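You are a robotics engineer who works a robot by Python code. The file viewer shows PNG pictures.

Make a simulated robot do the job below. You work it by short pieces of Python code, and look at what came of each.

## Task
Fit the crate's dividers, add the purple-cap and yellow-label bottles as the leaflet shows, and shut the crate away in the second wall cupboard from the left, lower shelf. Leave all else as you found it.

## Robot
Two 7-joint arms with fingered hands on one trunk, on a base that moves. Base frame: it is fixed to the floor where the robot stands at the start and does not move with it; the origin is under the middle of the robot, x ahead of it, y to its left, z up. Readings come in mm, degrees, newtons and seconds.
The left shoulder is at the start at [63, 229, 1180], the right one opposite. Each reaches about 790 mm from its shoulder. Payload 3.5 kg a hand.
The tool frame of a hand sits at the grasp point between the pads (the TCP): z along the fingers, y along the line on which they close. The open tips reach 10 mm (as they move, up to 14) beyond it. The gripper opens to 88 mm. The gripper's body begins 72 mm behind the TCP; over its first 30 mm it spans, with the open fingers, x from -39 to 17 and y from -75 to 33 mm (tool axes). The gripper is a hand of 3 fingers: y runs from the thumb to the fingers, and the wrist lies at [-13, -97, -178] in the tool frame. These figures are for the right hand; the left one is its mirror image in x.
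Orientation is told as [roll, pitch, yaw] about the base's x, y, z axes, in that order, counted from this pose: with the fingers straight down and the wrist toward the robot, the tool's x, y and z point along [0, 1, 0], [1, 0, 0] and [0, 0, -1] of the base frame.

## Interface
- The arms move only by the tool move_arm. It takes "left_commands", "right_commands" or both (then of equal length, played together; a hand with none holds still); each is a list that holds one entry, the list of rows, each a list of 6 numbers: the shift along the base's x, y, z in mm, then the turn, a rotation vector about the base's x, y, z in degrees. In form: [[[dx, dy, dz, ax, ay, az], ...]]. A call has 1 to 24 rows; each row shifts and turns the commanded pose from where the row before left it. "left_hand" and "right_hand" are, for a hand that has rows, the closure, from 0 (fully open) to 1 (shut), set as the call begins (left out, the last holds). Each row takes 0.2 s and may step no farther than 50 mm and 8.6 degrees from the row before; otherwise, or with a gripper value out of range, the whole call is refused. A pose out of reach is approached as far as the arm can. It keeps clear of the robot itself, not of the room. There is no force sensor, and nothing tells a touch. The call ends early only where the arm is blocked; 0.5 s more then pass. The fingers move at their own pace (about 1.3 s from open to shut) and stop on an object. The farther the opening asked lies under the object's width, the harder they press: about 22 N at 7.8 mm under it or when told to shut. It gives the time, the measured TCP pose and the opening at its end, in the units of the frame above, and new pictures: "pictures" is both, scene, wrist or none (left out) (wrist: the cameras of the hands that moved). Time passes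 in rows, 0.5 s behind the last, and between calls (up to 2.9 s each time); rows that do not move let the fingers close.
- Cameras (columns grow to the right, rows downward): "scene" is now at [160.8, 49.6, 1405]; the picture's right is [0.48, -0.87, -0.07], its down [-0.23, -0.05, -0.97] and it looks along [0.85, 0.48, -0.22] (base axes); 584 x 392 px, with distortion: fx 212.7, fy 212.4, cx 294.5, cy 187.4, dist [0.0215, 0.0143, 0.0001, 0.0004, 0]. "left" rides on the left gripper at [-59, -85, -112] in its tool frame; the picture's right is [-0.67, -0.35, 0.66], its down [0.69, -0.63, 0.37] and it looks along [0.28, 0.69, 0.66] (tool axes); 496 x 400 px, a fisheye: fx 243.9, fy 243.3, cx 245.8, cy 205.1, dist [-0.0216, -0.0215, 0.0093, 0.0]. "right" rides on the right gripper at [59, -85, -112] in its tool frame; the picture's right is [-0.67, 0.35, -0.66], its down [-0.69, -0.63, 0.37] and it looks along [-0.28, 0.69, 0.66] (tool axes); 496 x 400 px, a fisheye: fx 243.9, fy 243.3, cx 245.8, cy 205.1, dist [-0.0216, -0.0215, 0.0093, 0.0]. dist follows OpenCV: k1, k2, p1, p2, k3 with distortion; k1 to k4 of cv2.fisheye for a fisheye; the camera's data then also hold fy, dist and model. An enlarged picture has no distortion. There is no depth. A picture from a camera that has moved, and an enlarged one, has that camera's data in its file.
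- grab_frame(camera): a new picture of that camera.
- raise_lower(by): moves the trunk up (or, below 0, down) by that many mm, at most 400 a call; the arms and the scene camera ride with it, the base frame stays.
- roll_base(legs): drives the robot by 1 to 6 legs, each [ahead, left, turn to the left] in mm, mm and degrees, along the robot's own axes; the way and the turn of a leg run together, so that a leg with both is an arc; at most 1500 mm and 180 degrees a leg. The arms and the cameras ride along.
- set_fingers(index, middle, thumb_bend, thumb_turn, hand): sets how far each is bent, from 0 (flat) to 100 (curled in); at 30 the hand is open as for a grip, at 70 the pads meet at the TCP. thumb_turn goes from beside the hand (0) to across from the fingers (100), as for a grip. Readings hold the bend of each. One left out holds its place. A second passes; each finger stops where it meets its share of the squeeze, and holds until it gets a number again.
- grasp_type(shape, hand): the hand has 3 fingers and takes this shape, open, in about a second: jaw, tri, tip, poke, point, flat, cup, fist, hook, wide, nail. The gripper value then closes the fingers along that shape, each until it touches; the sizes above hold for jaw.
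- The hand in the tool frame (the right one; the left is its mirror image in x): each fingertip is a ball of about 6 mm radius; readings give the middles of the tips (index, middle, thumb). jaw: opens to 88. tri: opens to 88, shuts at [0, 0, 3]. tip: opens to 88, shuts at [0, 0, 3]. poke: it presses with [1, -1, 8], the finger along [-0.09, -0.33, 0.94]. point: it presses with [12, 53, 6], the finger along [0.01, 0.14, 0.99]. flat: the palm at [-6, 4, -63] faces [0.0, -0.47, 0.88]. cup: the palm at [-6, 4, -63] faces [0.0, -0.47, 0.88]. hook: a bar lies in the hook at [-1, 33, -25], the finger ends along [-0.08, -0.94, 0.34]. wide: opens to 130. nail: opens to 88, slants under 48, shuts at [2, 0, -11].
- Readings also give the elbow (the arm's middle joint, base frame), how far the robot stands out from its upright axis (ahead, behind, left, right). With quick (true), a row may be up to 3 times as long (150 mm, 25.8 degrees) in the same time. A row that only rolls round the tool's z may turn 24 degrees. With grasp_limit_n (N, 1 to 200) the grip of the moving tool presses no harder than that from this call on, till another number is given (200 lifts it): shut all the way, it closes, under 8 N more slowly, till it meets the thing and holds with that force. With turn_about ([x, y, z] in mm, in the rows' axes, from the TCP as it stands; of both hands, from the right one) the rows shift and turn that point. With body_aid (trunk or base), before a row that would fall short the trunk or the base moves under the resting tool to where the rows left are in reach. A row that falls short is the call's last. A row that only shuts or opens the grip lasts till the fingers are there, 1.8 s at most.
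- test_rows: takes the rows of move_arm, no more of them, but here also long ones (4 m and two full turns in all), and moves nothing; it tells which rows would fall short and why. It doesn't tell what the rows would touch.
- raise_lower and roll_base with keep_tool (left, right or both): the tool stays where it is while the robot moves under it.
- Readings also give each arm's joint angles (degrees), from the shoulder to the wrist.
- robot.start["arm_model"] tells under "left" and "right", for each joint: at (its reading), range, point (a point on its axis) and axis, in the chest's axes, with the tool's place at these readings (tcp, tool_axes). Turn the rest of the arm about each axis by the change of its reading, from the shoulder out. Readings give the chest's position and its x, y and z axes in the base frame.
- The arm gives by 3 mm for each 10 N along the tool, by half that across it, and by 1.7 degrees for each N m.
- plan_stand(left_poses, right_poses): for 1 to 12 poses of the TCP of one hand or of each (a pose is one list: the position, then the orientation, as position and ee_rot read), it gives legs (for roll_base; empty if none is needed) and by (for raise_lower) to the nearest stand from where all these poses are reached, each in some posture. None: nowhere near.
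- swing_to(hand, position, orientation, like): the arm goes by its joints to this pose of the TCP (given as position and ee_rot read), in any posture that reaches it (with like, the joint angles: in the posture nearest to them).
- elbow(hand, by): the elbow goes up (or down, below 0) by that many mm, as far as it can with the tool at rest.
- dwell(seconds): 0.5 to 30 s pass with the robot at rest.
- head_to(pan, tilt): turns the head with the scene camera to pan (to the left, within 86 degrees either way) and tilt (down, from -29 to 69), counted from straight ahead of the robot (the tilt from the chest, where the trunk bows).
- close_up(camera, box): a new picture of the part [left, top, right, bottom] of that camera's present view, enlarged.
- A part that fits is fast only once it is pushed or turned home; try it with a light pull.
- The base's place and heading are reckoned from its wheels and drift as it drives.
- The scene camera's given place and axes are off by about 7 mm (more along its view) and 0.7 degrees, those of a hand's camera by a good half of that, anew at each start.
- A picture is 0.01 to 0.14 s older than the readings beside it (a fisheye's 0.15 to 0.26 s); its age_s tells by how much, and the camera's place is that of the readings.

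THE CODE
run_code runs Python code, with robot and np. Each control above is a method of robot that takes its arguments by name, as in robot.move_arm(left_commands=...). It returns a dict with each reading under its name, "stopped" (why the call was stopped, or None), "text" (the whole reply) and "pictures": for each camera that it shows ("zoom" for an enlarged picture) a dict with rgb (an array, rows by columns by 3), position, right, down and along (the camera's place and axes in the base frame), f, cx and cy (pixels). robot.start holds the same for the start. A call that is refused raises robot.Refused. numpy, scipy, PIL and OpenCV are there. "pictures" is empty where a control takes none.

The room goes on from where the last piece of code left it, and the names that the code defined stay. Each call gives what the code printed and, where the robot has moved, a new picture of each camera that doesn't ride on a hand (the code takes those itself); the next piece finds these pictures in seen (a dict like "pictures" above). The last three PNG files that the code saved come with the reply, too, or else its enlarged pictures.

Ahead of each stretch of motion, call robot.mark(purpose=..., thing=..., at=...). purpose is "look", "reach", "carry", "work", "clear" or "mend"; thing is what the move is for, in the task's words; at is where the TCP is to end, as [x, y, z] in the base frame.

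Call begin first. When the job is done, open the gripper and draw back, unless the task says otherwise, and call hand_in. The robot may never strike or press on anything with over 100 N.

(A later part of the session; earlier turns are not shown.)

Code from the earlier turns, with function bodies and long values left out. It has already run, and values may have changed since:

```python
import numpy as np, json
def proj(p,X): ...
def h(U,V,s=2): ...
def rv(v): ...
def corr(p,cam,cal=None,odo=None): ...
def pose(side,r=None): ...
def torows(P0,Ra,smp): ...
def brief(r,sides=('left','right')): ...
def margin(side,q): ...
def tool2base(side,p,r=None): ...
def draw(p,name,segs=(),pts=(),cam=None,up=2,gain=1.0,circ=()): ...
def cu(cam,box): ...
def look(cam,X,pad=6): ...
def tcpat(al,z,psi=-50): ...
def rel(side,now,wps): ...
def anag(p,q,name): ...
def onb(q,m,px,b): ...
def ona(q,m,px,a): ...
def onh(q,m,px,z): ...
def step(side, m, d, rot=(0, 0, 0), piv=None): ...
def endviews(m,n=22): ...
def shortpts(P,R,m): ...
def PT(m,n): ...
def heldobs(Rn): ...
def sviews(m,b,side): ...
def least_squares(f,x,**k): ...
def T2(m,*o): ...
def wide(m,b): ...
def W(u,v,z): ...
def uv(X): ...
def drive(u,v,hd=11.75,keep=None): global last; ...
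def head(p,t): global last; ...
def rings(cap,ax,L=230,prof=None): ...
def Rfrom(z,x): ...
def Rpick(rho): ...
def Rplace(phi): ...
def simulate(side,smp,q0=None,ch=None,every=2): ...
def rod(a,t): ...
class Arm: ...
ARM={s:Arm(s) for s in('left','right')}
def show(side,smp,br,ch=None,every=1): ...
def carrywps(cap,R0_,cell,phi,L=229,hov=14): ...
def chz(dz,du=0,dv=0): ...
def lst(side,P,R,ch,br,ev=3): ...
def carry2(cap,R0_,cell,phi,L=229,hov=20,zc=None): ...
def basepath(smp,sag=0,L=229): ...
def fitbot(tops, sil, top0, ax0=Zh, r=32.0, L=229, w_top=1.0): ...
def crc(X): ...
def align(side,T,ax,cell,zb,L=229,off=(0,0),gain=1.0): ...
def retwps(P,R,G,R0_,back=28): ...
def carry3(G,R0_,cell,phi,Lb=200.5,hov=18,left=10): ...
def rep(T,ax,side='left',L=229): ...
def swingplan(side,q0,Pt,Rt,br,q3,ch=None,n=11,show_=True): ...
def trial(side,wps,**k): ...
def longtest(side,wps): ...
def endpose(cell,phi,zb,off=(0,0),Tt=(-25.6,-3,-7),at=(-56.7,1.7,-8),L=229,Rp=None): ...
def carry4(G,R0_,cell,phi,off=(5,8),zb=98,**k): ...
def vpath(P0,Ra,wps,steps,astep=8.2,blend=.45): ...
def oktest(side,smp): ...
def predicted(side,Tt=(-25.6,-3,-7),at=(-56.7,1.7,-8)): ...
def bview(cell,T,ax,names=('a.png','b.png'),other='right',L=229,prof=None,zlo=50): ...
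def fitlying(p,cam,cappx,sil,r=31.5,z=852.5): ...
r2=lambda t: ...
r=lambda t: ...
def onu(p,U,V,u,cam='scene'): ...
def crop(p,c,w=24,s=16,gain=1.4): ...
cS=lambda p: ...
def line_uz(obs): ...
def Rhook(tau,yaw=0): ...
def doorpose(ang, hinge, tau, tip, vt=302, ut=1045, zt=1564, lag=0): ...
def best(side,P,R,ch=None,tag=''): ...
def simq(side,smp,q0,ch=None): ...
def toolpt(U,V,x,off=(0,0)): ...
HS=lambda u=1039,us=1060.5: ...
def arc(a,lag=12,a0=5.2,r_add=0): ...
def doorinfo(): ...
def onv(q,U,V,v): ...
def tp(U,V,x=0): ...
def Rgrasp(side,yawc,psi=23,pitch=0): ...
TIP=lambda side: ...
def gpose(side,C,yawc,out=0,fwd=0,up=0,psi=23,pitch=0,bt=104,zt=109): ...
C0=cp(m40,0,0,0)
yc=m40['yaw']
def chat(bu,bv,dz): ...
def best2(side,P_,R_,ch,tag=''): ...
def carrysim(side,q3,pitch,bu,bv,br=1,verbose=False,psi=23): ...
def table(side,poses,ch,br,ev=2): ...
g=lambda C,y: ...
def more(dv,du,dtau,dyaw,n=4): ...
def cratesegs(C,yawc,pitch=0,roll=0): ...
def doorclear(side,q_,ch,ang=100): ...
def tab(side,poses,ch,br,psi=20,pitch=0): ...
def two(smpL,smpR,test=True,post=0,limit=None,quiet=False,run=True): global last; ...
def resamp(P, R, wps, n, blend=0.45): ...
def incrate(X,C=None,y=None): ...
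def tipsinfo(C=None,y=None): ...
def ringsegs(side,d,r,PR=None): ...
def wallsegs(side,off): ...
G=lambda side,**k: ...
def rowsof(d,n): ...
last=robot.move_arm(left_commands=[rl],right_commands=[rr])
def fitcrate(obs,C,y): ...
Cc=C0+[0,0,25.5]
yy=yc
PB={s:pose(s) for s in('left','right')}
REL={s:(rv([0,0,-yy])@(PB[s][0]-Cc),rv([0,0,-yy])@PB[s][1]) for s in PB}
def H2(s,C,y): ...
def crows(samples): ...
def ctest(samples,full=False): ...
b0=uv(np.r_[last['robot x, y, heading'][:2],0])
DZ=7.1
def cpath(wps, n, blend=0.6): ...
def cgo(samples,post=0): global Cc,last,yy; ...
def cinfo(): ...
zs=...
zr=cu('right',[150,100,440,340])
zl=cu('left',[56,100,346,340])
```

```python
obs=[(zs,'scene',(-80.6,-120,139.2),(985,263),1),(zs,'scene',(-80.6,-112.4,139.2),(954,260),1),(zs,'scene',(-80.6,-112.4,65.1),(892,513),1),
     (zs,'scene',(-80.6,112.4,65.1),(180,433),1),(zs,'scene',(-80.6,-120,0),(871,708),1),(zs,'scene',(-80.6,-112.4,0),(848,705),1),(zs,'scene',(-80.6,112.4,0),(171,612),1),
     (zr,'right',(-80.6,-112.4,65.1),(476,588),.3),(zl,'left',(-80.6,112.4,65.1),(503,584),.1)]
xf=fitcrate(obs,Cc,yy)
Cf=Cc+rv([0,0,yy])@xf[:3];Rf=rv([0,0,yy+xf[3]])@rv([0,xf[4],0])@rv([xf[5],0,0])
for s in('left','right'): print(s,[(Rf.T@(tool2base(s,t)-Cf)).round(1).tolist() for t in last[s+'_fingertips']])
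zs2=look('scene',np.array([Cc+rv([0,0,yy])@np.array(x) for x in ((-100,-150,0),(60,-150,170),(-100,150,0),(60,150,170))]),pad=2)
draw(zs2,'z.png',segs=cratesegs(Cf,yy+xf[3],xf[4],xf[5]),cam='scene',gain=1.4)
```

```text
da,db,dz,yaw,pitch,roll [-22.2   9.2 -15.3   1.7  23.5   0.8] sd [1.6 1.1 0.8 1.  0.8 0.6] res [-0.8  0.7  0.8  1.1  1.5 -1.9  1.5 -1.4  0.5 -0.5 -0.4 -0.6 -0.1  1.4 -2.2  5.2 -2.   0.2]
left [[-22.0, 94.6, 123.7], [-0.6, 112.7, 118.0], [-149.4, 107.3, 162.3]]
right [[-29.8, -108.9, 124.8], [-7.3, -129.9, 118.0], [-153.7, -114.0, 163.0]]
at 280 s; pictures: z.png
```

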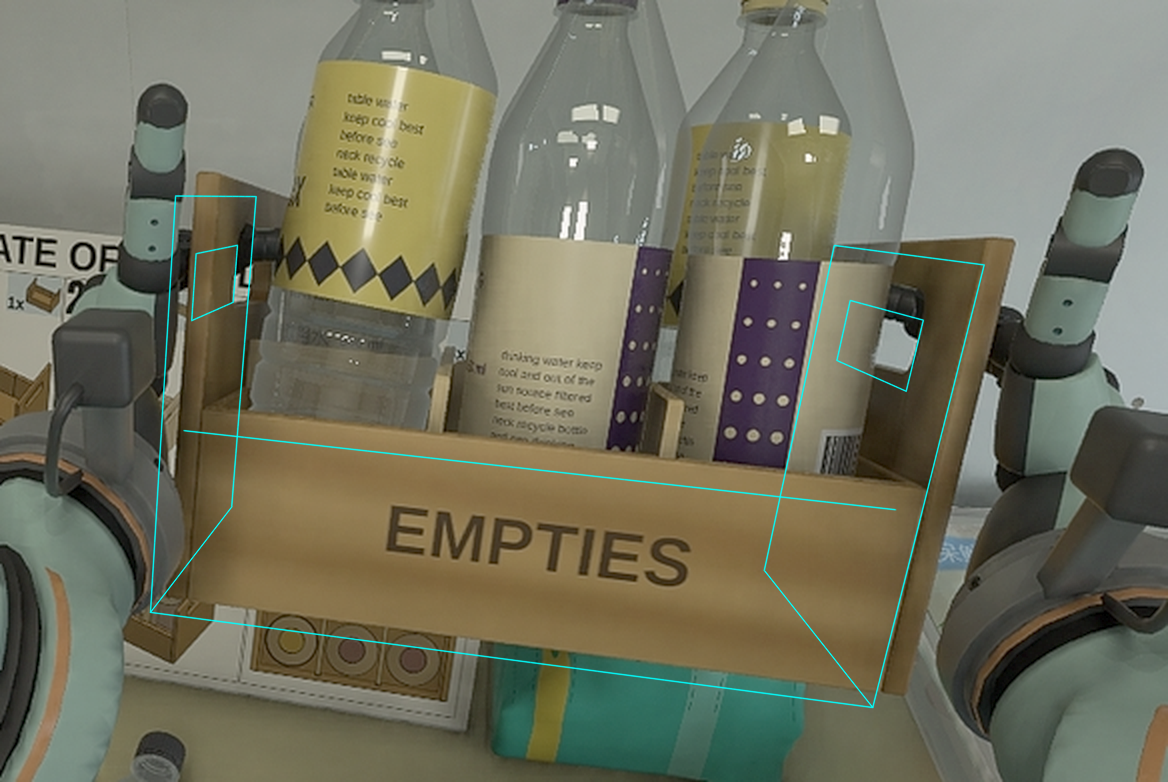

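```python
robot.mark(purpose='mend',thing='crate',at=[float(x) for x in H2('left',W(912,58,826),11.75)[0]])
cgo(cpath([(W(952,58,890),11.75)],13),post=1)
ims=[]
pts_=np.array([Cc+rv([0,0,yy])@np.array(x) for x in ((-120,-160,-40),(140,-160,240),(-120,160,-40),(140,160,240))])
for i in range(3):
    zs=look('scene',pts_,pad=2);ims.append(zs);draw(zs,'z%d.png'%i,gain=1.4)
```

```text
13 every row is in reach
t 283.5 stopped: None
  left [884.1, 331.0, 994.2] [-90.2, 0.5, 56.7] gap 120.7 q [32.2, 38.2, -61.9, 102.6, 110.8, 65.6, -8.3] elb [490.5, 555.1, 1042.1]
  right [918.0, 161.2, 994.0] [89.9, 0.1, -33.6] gap 116.2 q [21.5, 28.6, -47.0, 101.9, 111.3, 53.0, -17.3] elb [601.9, -185.0, 999.9]
  chest [371.8, 130.7, 1251.2] base [380.8, 130.1, 12.0]
left err [ 0.5 -0.7  1. ] [47.0, 28.0, 3.0, 1.0] elbow [ 593.  444. 1042.] margin 41.0
right err [-0.7  0.1 -0.6] [50.0, 28.0, 0.0, 8.0] elbow [ 552. -304. 1000.] margin 42.0
crate [952.  58. 890.]
at 285 s; pictures: scene, z0.png, z1.png, z2.png
```

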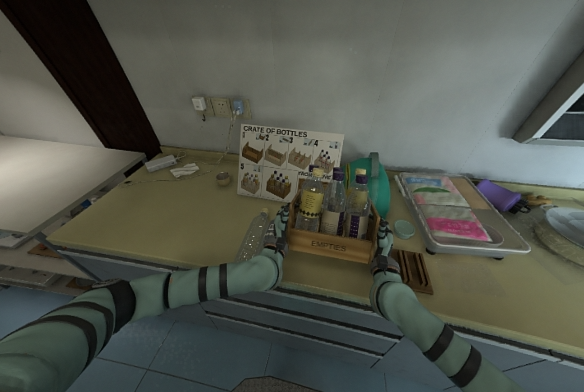

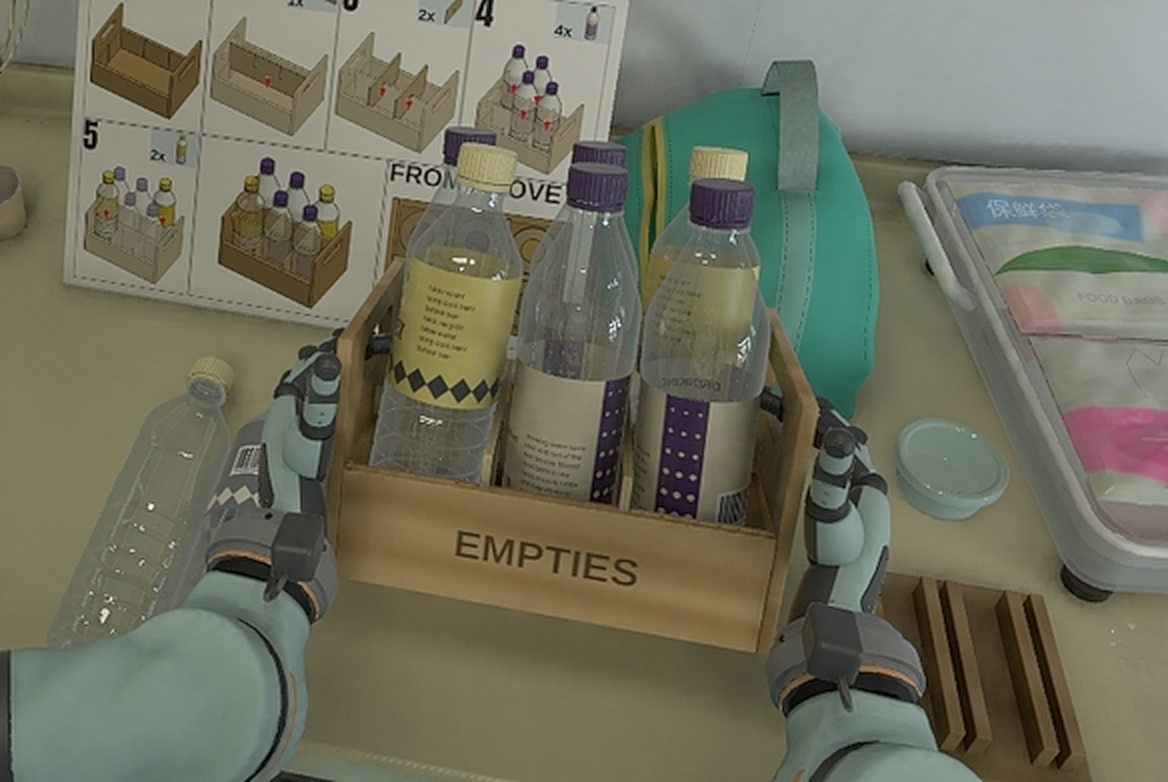

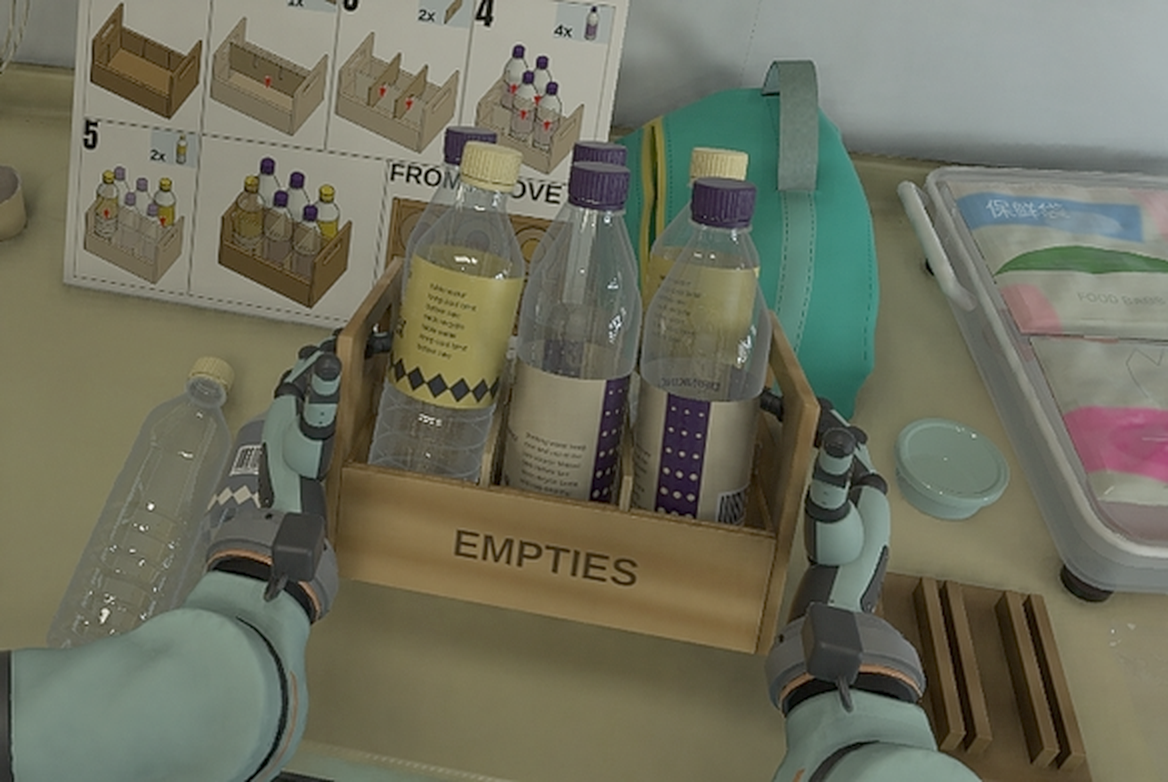

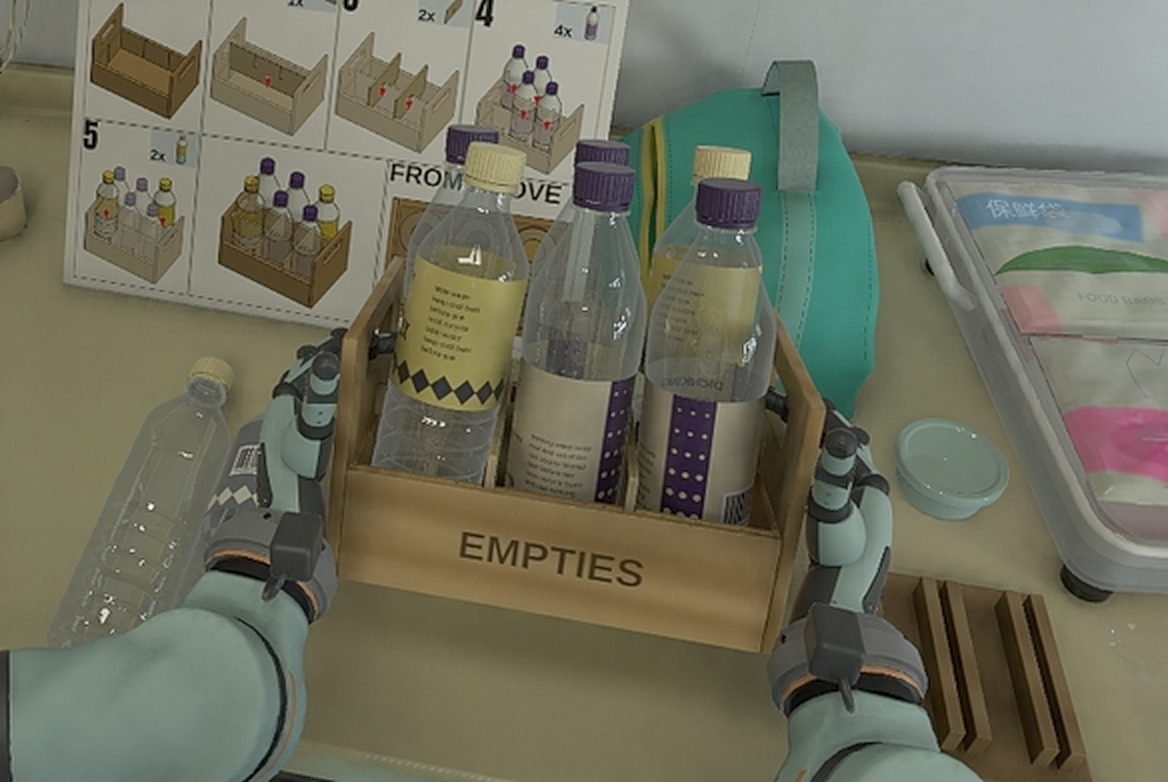

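```python
zs=ims[2]
obs=[(zs,'scene',(-80.6,-120,139.2),(824,408),1),(zs,'scene',(-80.6,-112.4,139.2),(806,405),1),(zs,'scene',(-80.6,-112.4,65.1),(780,537),1),
     (zs,'scene',(-80.6,112.4,65.1),(348,468),1),(zs,'scene',(-80.6,-120,0),(777,652),1),(zs,'scene',(-80.6,-112.4,0),(761,650),1),(zs,'scene',(-80.6,112.4,0),(341,579),1),
     (zs,'scene',(-80.6,120,139.2),(341,339),1),(zs,'scene',(-80.6,112.4,139.2),(359,341),1),(zs,'scene',(80.6,120,139.2),(398,259),.5)]
xf=fitcrate(obs,Cc,yy)
Cf=Cc+rv([0,0,yy])@xf[:3];Rf=rv([0,0,yy+xf[3]])@rv([0,xf[4],0])@rv([xf[5],0,0])
for s in('left','right'): print(s,[(Rf.T@(tool2base(s,t)-Cf)).round(1).tolist() for t in last[s+'_fingertips']])
Ef=[uv(Cf+Rf@np.array([80.6,b,0])) for b in (120,-120)];print('far edge',Ef)
Em=np.mean(Ef,0);gap=Em[2]-820
assert 0<gap<45 and 970<Em[0]<1030
uend=Em[0]-80.6-4
wp=[(W(952,58,890-gap),11.75),(W(952-(952-uend)*.45,58,890-gap-(890-gap-823)*.62),11.75),(W(uend,58,823),11.75)]
print(wp)
cgo(cpath(wp,11),post=1)
tipsinfo(W(uend,58,820),11.75)
zs=look('scene',np.array([Cc+rv([0,0,yy])@np.array(x) for x in ((-130,-160,0),(100,-160,240),(-130,160,0),(100,160,240))]),pad=2);draw(zs,'z.png',gain=1.4)
```

```text
da,db,dz,yaw,pitch,roll [-22.5  -1.5 -11.9  -0.4  25.5  -1. ] sd [1.3 1.  1.5 0.7 0.6 0.5] res [-0.4 -1.   0.5 -0.7  0.7  1.   0.1  1.1 -0.7  0.4 -0.3  0.  -0.2 -1.3  1.1  0.3 -0.9  0.3 -0.1 -0.1]
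left [[-28.0, 105.0, 121.4], [-7.7, 122.1, 116.8], [-159.0, 110.7, 155.0]]
right [[-29.6, -102.9, 117.9], [-7.0, -122.8, 111.2], [-155.5, -112.7, 150.7]]
far edge [array([1002.2,  176. ,  841.3]), array([1002.2,  -64. ,  845.3])]
[(array([920.2, 250.7, 866.7]), 11.75), (array([905.1, 247.5, 839.6]), 11.75), (array([886.5, 243.6, 823. ]), 11.75)]
11 every row is in reach
t 291.1 stopped: None
  left [850.5, 323.4, 929.4] [-90.2, -0.4, 56.5] gap 119.1 q [26.4, 35.1, -65.9, 95.5, 97.3, 66.2, 1.3] elb [467.9, 539.0, 1019.1]
  right [883.8, 154.5, 929.6] [89.9, 0.0, -33.5] gap 114.2 q [15.0, 25.9, -49.9, 94.8, 94.9, 51.1, -3.0] elb [563.6, -185.8, 978.1]
  chest [369.7, 129.6, 1250.8] base [380.9, 130.1, 12.0]
left err [ 0.4 -1.3  3.2] [49.0, 28.0, 2.0, 1.0] elbow [ 568.  432. 1019.] margin 48.0
right err [-1.1  0.5  2. ] [51.0, 28.0, 0.0, 8.0] elbow [ 514. -297.  978.] margin 49.0
crate [917.6  58.  823. ]
left [49.0, 28.0, 2.0, 1.0] [[4.3, 104.8, 113.5], [20.4, 120.9, 99.2], [-100.1, 111.4, 199.2]]
right [51.0, 28.0, 0.0, 8.0] [[0.2, -100.2, 116.5], [18.7, -122.1, 99.1], [-98.4, -110.4, 198.4]]
at 291 s; pictures: scene, z.png
```

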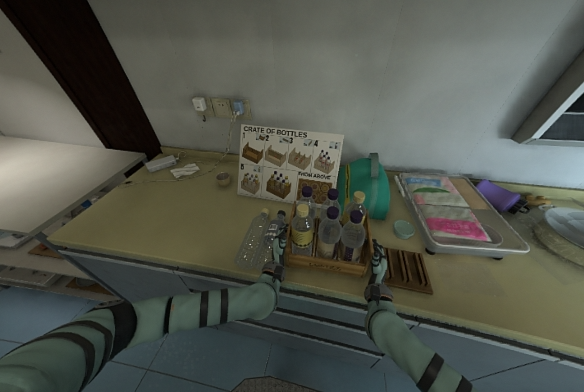

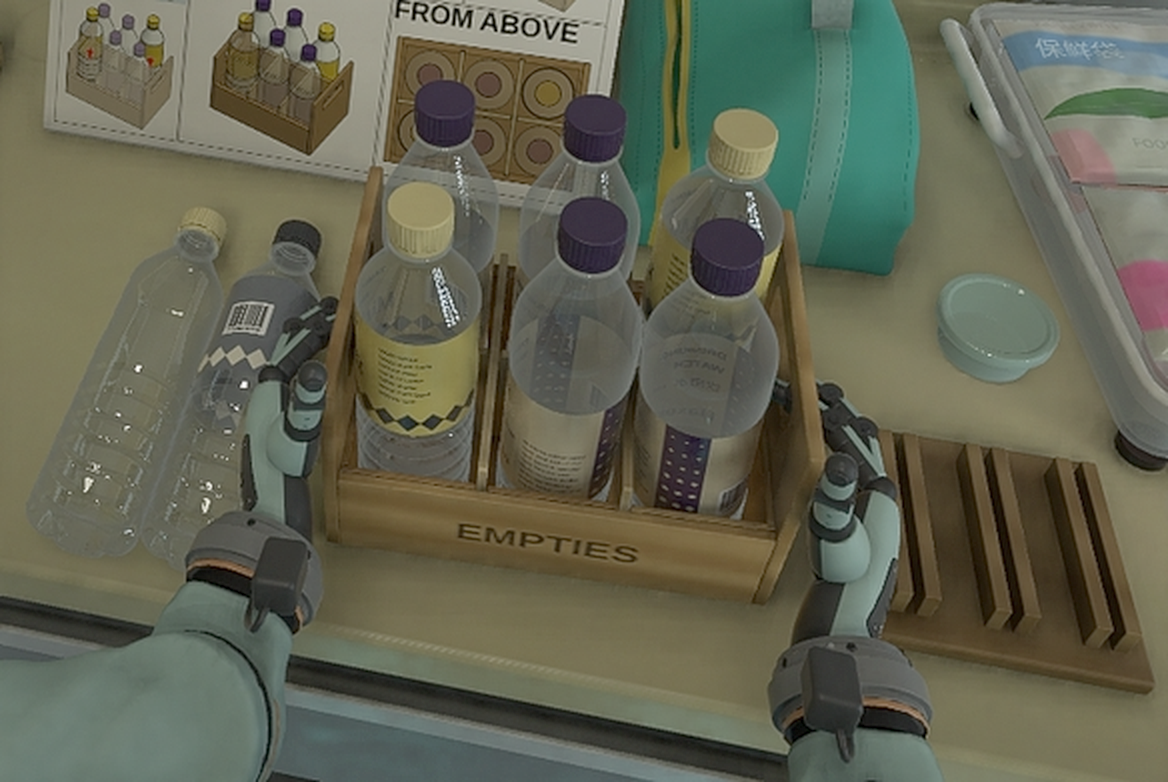

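```python
obs=[(zs,'scene',(-80.6,-120,139.2),(826,465),.7),(zs,'scene',(-80.6,-112.4,65.1),(776,543),1),
     (zs,'scene',(-80.6,112.4,65.1),(339,480),1),(zs,'scene',(-80.6,-120,0),(765,603),1),(zs,'scene',(-80.6,-112.4,0),(753,601),1),(zs,'scene',(-80.6,112.4,0),(340,543),1),(zs,'scene',(-80.6,120,0),(327,540),1),
     (zs,'scene',(80.6,120,139.2),(370,167),1),(zs,'scene',(80.6,-120,139.2),(793,212),1)]
xf=fitcrate(obs,W(917.6,58,820),11.75)
Cf=W(917.6,58,820)+rv([0,0,11.75])@xf[:3];Rf=rv([0,0,11.75+xf[3]])@rv([0,xf[4],0])@rv([xf[5],0,0])
for s in('left','right'): print(s,[(Rf.T@(tool2base(s,t)-Cf)).round(1).tolist() for t in last[s+'_fingertips']])
zs=look('scene',np.array([Cf+rv([0,0,yy])@np.array(x) for x in ((-100,-140,0),(80,-140,170),(-100,140,0),(80,140,170))]),pad=2);draw(zs,'z.png',segs=cratesegs(Cf,11.75+xf[3],xf[4],xf[5]),cam='scene',gain=1.4)
zr=cu('right',[150,100,440,340]);draw(zr,'r.png',gain=1.4)
zl=cu('left',[56,100,346,340]);draw(zl,'l.png',gain=1.4)
```

```text
da,db,dz,yaw,pitch,roll [20.3  4.9  0.2  3.2 -0.8  0.1] sd [1.1 0.7 1.6 0.4 0.5 0.5] res [ 0.1 -0.1 -0.  -0.5 -0.4  0.6 -0.   0.6 -1.2  0.5  0.7 -0.1  0.6  0.4  0.4 -0.7 -0.1 -0.7]
left [[-8.7, 100.8, 113.3], [8.0, 116.0, 98.7], [-111.4, 113.3, 200.4]]
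right [[-24.3, -103.7, 116.8], [-7.2, -126.6, 99.2], [-122.1, -108.2, 200.2]]
at 291 s; pictures: z.png, r.png, l.png
```

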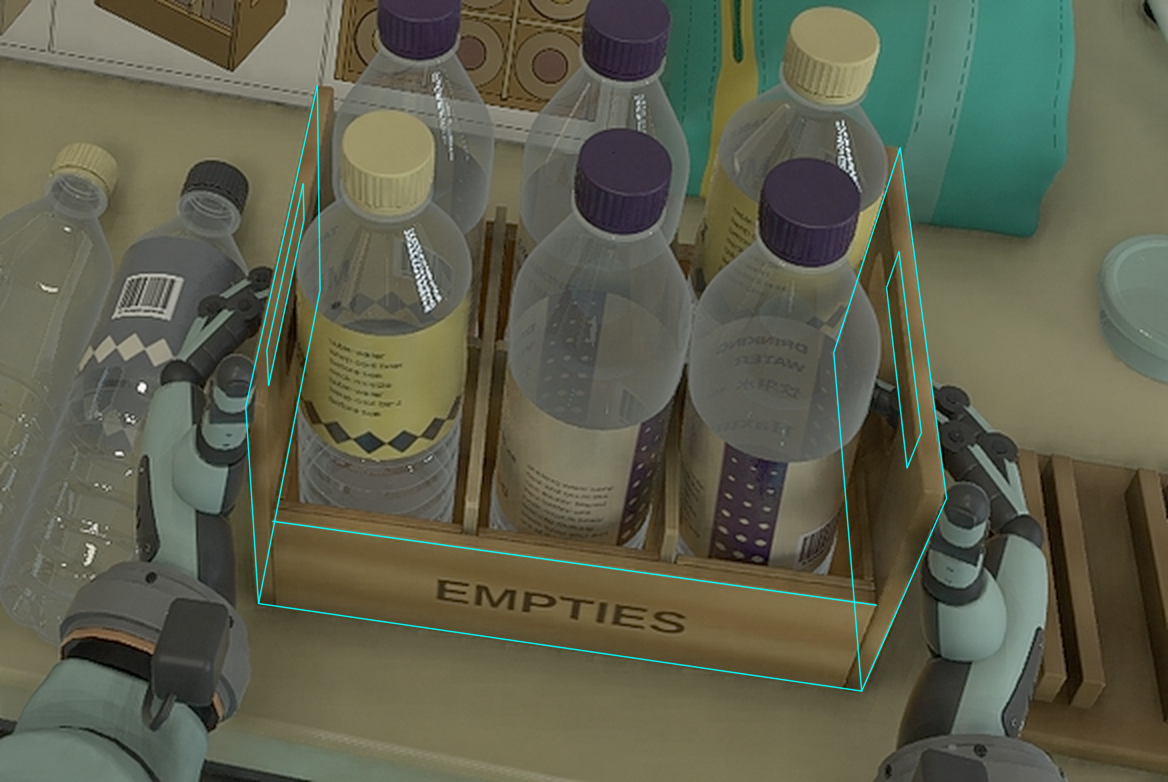

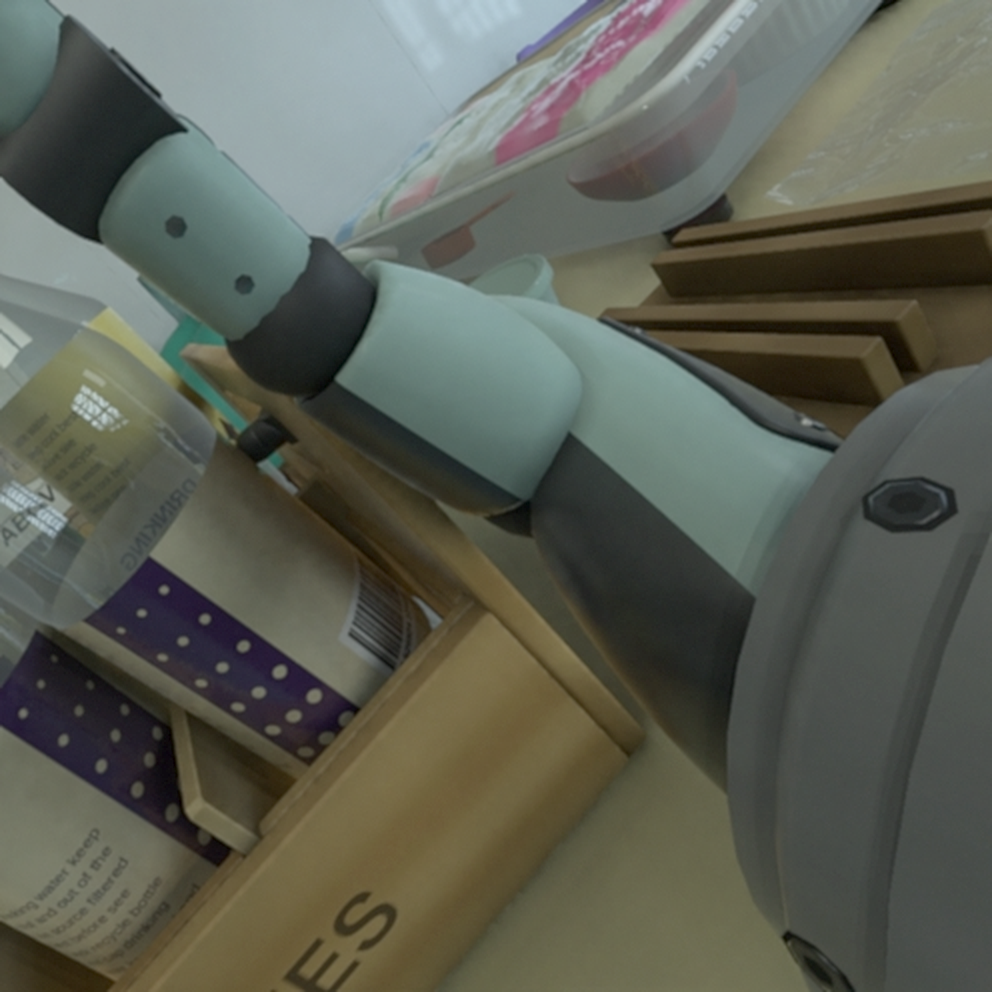

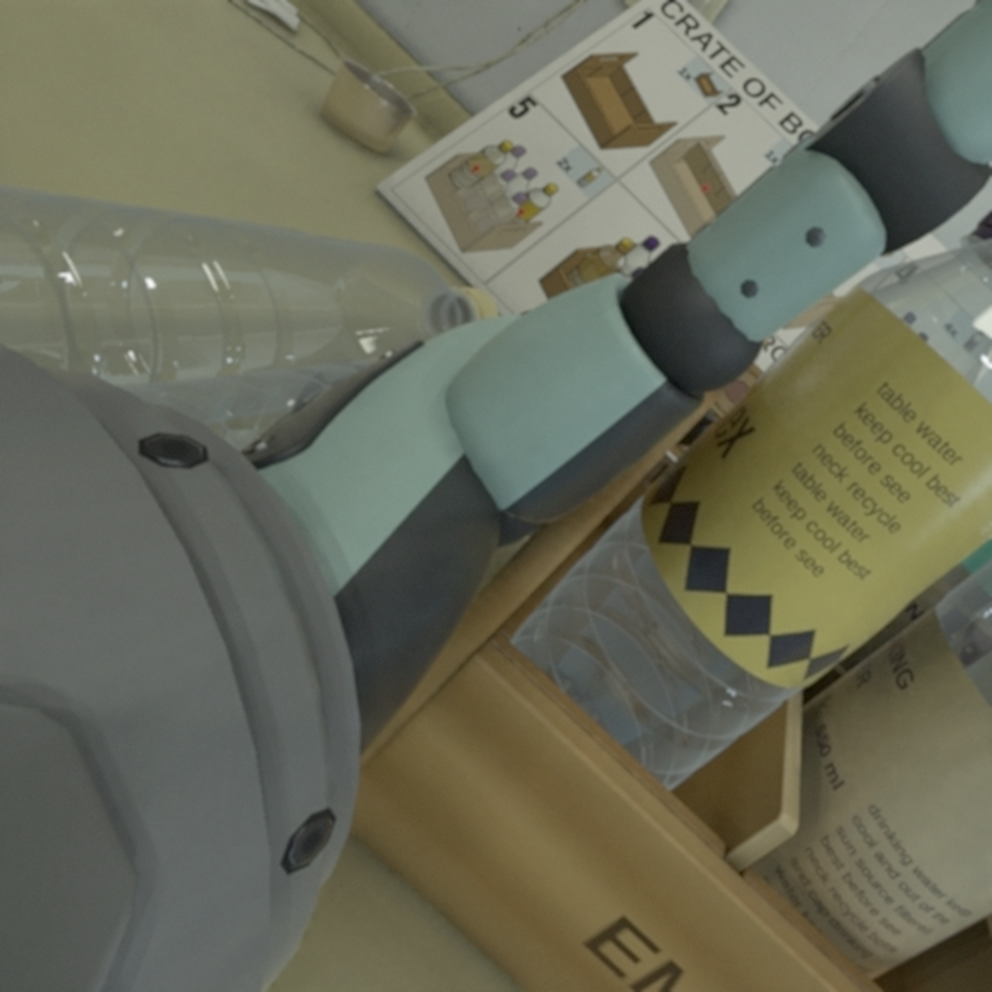

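```python
def fitflat(obs,C,y):
    def f(x):
        Rc=rv([0,0,y+x[2]]);o=[]
        for p,cam,X,px,w in obs: o+=list(w*(proj(corr(p,cam),C+rv([0,0,y])@[x[0],x[1],0]+Rc@np.array(X,float))[0]-h(*px)))
        return np.array(o)
    s=least_squares(f,np.zeros(3));print(s.x.round(1),'res',s.fun.round(1));return C+rv([0,0,y])@[s.x[0],s.x[1],0],y+s.x[2]
C1,y1=fitflat(obs,W(917.6,58,820),11.75);print(uv(C1),y1)
tipsinfo(C1,y1)
G2=lambda side,C=None,y=None,**k:gpose(side,C1 if C is None else C,y1 if y is None else y,**{**dict(fwd=13,psi=12,bt=101,zt=114.8),**k})
b0=uv(np.r_[last['robot x, y, heading'][:2],0])
for bu in (410,425,440):
    du=b0[0]-bu
    pts=[W(955+du,b0[1],1150)]+[W(955+du,b0[1],z_-125) for z_ in (1340,1400,1460,1520,1578)]+[W(u_+du,b0[1],1578-125) for u_ in (1010,1060,1110,1165)]+[W(1165+du,b0[1],1550-125)]
    rows=[torows(*pose(s),[G2(s)]+[G2(s,p_,11.75) for p_ in pts]) for s in('left','right')]
    print(bu,robot.test_rows(left_commands=[rows[0]],right_commands=[rows[1]])['text'].split('\n')[0][:300])
def tab(side,poses,ch,br):
    for C,y in poses:
        so=ARM[side].sols(*G2(side,C,y),ch,br)
        d={int(round(r_[0][2])):r_ for r_ in so}
        print('%4d %4d %4d |'%tuple(uv(C)),' '.join(('%3d/%3d'%(d[k][1],min(999,doorclear(side,d[k][0],ch))) if k in d else '   -   ') for k in range(-72,61,12)))
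poses=[(W(955,315,z_),11.75) for z_ in (1210,1300,1400,1500,1570)]+[(W(u_,315,1570),11.75) for u_ in (1060,1160)]
print('q3            ',' '.join('%7d'%k for k in range(-72,61,12)))
tab('right',poses,chat(425,315,125),1)
```

```text
[19.3  4.8  3.1] res [ 0.1 -1.2  0.1 -0.9 -0.5 -0.   0.2  1.1 -1.   1.   0.5  0.1  0.4  0.6  0.6 -0.5 -0.3 -0.5]
[936.9  62.8 820. ] 14.842269268066664
left [49.0, 28.0, 2.0, 1.0] [[-9.6, 100.7, 113.5], [7.3, 115.9, 99.2], [-113.6, 112.9, 199.2]]
right [51.0, 28.0, 0.0, 8.0] [[-24.8, -103.8, 116.5], [-7.5, -126.7, 99.1], [-123.8, -108.6, 198.4]]
410 every row is in reach
425 every row is in reach
440 every row is in reach
q3                 -72     -60     -48     -36     -24     -12       0      12      24      36      48      60
 955  315 1210 |  15/166  15/183  16/198  13/208   7/211   0/212    -       -       -       -       -       -   
 955  315 1300 |   4/124   3/144   2/160   2/173   2/177   3/177   5/177    -       -       -       -       -   
 955  315 1400 |    -       -       -       -       -       -      9/118  10/118    -       -       -       -   
 955  315 1500 |   5/  0   3/  0   0/  0    -       -       -      5/ 89  19/111   9/112    -       -       -   
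 955  315 1570 |  18/  0  14/  0   9/  0   3/  0    -       -      2/ 65  17/102  18/112   8/112   1/112    -   
1060  315 1570 |  21/  0  17/  0  11/  0   5/  0    -       -       -      0/ 86   9/ 94  17/ 94  11/ 94   7/ 94
1160  315 1570 |  42/  3  34/ 10  25/ 18  17/ 28   8/ 40   0/ 52    -       -       -      1/ 76   8/ 76  15/ 76
at 291 s; pictures: scene
```

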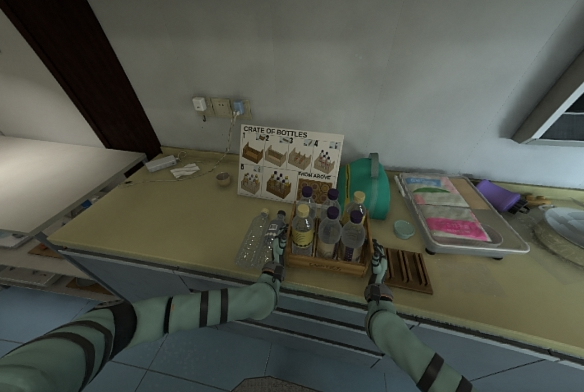

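```python
G2=lambda side,C=None,y=None,**k:gpose(side,C1 if C is None else C,y1 if y is None else y,**{**dict(fwd=14,psi=14,bt=103,zt=115.0),**k})
robot.mark(purpose='mend',thing='crate',at=[float(x) for x in G2('left')[0]])
for side in ('left','right'):
    last=robot.set_fingers(index=50,middle=32,thumb_bend=35,thumb_turn=0,hand=side)
tipsinfo(C1,y1)
wL=[G2('left',fwd=2,out=3),G2('left')];wR=[G2('right',fwd=-8,out=3),G2('right')]
two(resamp(*pose('left'),wL,7),resamp(*pose('right'),wR,7),post=1)
tipsinfo(C1,y1)
zs=look('scene',np.array([C1+rv([0,0,y1])@np.array(x) for x in ((-120,-160,0),(80,-160,170),(-120,160,0),(80,160,170))]),pad=2);draw(zs,'z.png',segs=cratesegs(C1,y1),cam='scene',gain=1.4)
zr=cu('right',[150,100,440,340]);draw(zr,'r.png',gain=1.4)
zl=cu('left',[56,100,346,340]);draw(zl,'l.png',gain=1.4)
```

```text
left [50.0, 33.0, 34.0, 4.0] [[-11.8, 100.2, 114.9], [3.0, 112.9, 102.3], [-93.1, 119.3, 199.2]]
right [49.0, 36.0, 33.0, 2.0] [[-23.8, -107.4, 116.0], [-12.7, -119.6, 101.2], [-108.0, -117.0, 200.4]]
8 every row is in reach
left fingertips at the last pose, as now bent (base frame): [[893.0, 354.0, 933.0], [904.0, 370.0, 919.0], [810.0, 356.0, 1018.0]]
right fingertips at the last pose, as now bent (base frame): [[945.0, 159.0, 934.0], [961.0, 152.0, 918.0], [874.0, 115.0, 1018.0]]
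t 295.8 stopped: None
  left [872.8, 333.8, 929.6] [-90.0, 0.2, 54.0] gap 103.9 q [29.8, 36.2, -66.2, 91.5, 99.7, 60.8, 7.2] elb [480.0, 544.9, 1029.1]
  right [917.3, 167.4, 931.0] [90.3, -0.2, -24.5] gap 104.5 q [23.1, 29.3, -51.8, 87.0, 95.1, 39.7, 12.5] elb [607.0, -185.5, 999.1]
  chest [367.3, 130.3, 1250.9] base [380.8, 130.1, 12.0]
left [50.0, 35.0, 34.0, 3.0] [[14.0, 102.3, 114.4], [25.8, 112.0, 100.5], [-65.3, 125.4, 199.8]]
right [50.0, 29.0, 33.0, 2.0] [[13.6, -99.2, 116.2], [31.6, -117.2, 102.4], [-66.7, -123.2, 200.9]]
at 296 s; pictures: scene, z.png, r.png, l.png
```

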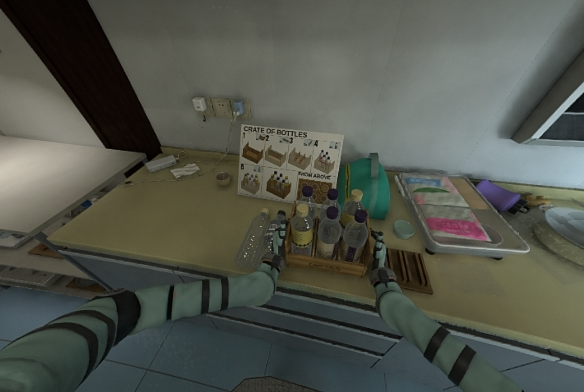

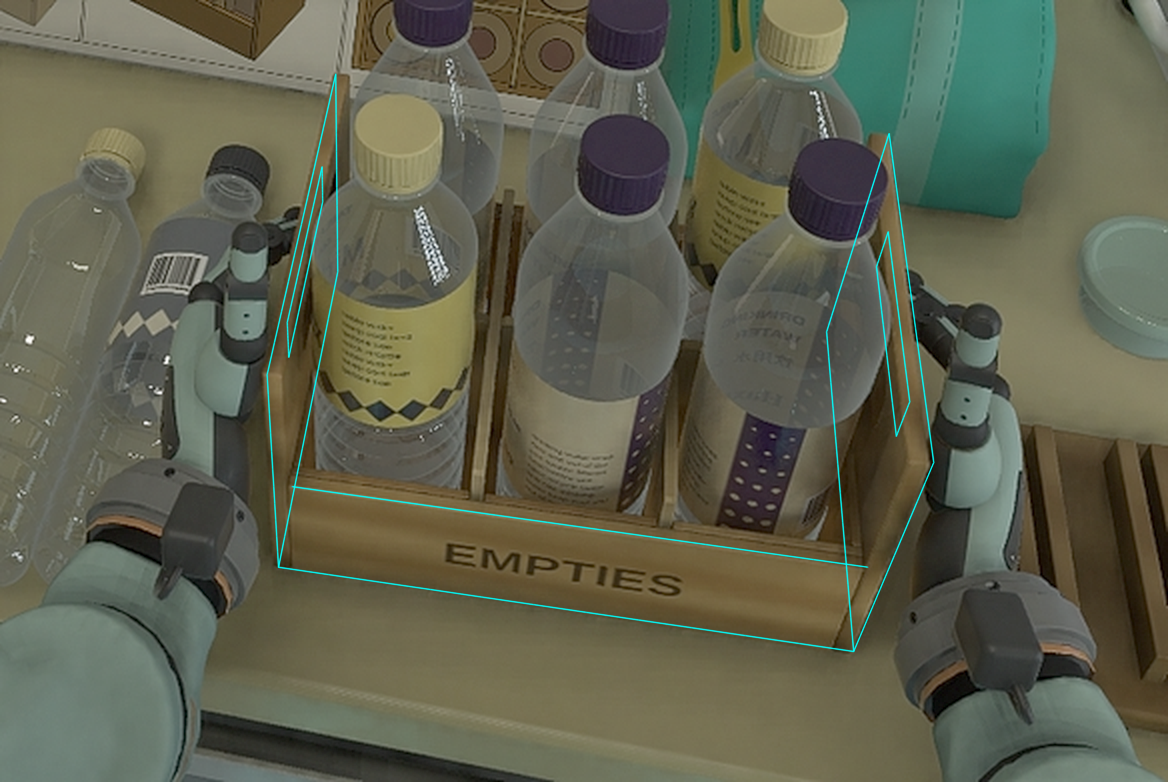

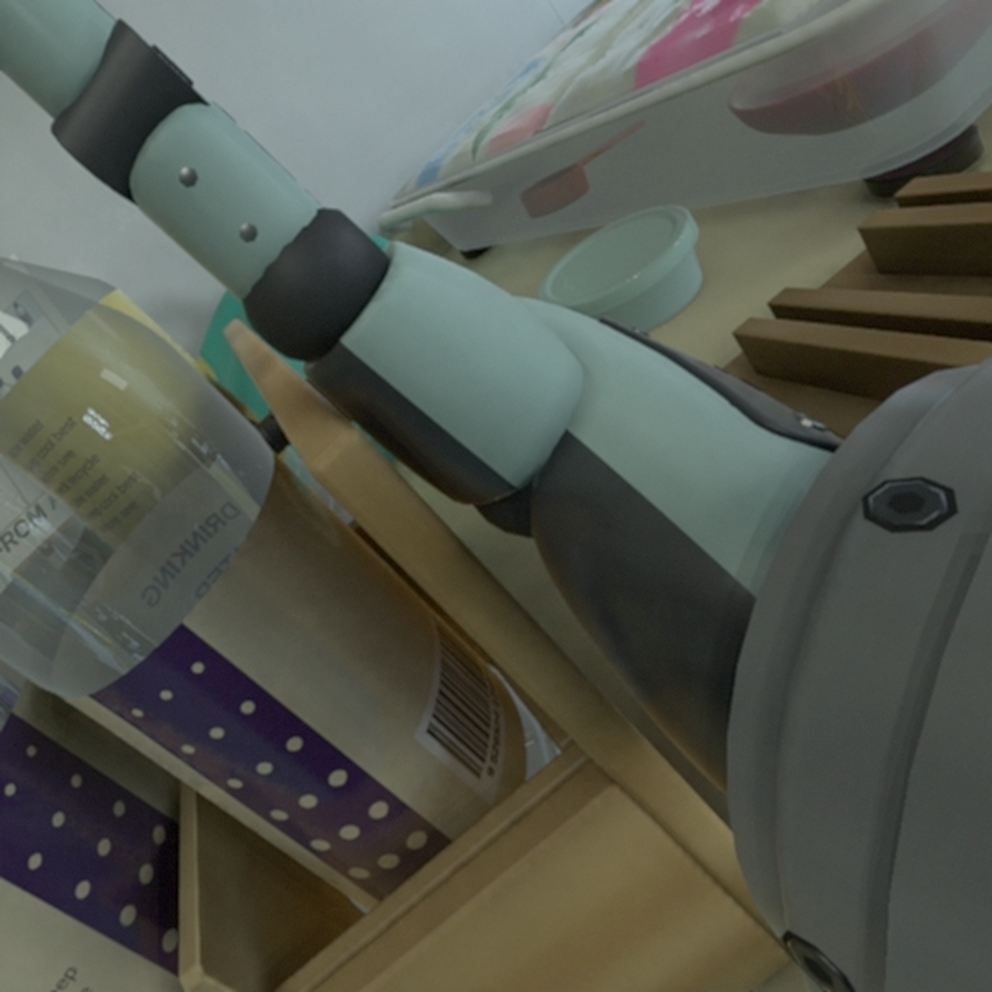

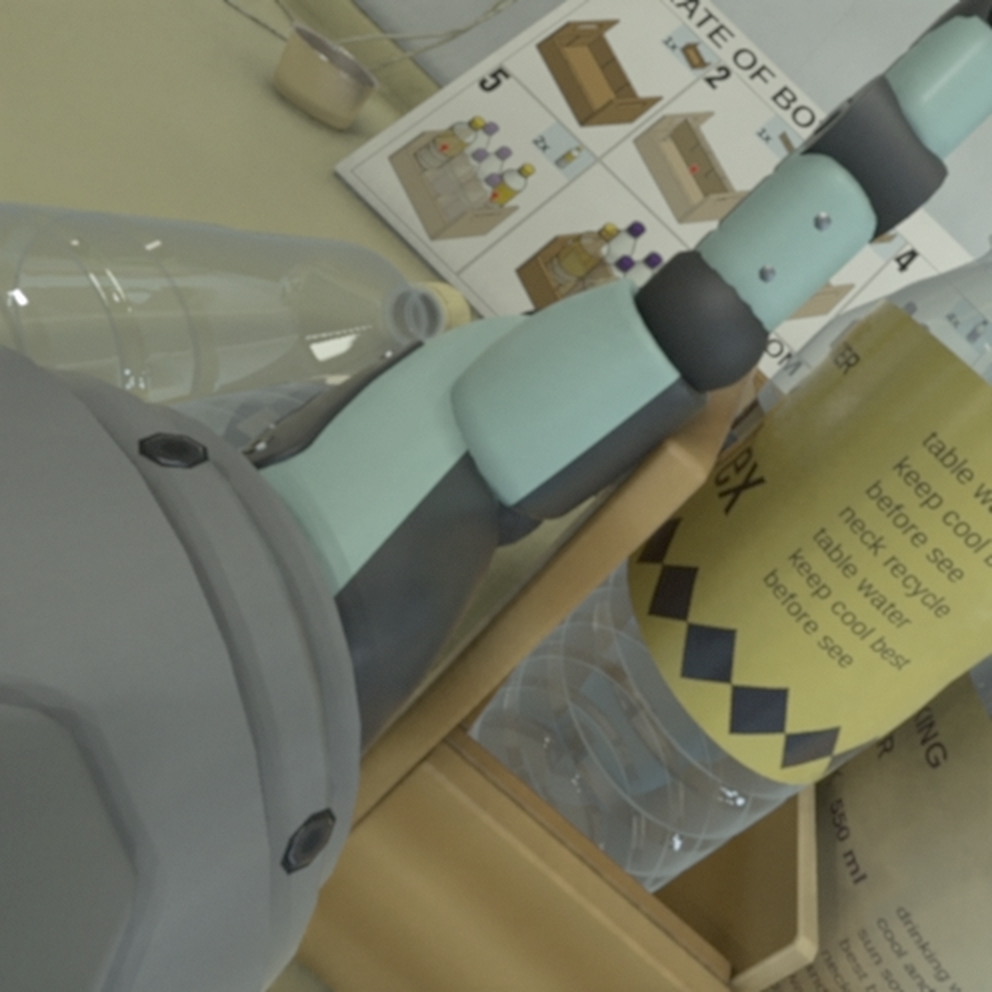

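```python
Cc=C1.copy();yy=y1
PB={s:pose(s) for s in('left','right')}
REL={s:(rv([0,0,-yy])@(PB[s][0]-Cc),rv([0,0,-yy])@PB[s][1]) for s in PB}
robot.mark(purpose='carry',thing='crate',at=[float(x) for x in H2('left',W(1162,312,1552),11.75)[0]])
cgo([(C1+[0,0,z_],y1) for z_ in (3,8,15,23,29,32)],post=1)
def cshots(name='z',segs=None):
    global zs,zr,zl
    zs=look('scene',np.array([Cc+rv([0,0,yy])@np.array(x) for x in ((-110,-150,-10),(80,-150,180),(-110,150,-10),(80,150,180))]),pad=2)
    draw(zs,name+'.png',segs=cratesegs(Cc,yy) if segs is None else segs,cam='scene',gain=1.4)
    zr=cu('right',[150,100,440,340]);draw(zr,'r.png',gain=1.4)
    zl=cu('left',[56,100,346,340]);draw(zl,'l.png',gain=1.4)
cshots();tipsinfo(Cc,yy)
```

```text
6 every row is in reach
t 298.0 stopped: None
  left [874.5, 334.4, 958.3] [-90.1, 0.6, 54.0] gap 105.5 q [30.3, 38.8, -64.4, 98.0, 104.8, 61.2, 1.5] elb [480.6, 554.5, 1038.9]
  right [918.8, 166.3, 958.6] [90.1, 0.7, -24.6] gap 106.3 q [23.3, 31.7, -50.6, 94.3, 105.4, 40.7, 2.4] elb [610.4, -197.1, 1005.7]
  chest [371.4, 130.5, 1252.2] base [380.8, 130.1, 12.0]
left err [ 1.8  0.1 -3.3] [49.0, 34.0, 34.0, 3.0] elbow [ 583.  445. 1039.] margin 46.0
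right err [ 1.2 -1.4 -4.4] [51.0, 32.0, 33.0, 2.0] elbow [ 557. -317. 1006.] margin 50.0
crate [936.9  62.8 852. ]
left [49.0, 34.0, 34.0, 3.0] [[15.0, 103.6, 109.5], [29.2, 112.2, 95.7], [-63.3, 127.7, 196.3]]
right [51.0, 32.0, 33.0, 2.0] [[14.1, -100.9, 108.7], [31.0, -113.4, 94.7], [-63.2, -125.6, 196.1]]
at 298 s; pictures: scene, z.png, r.png, l.png
```

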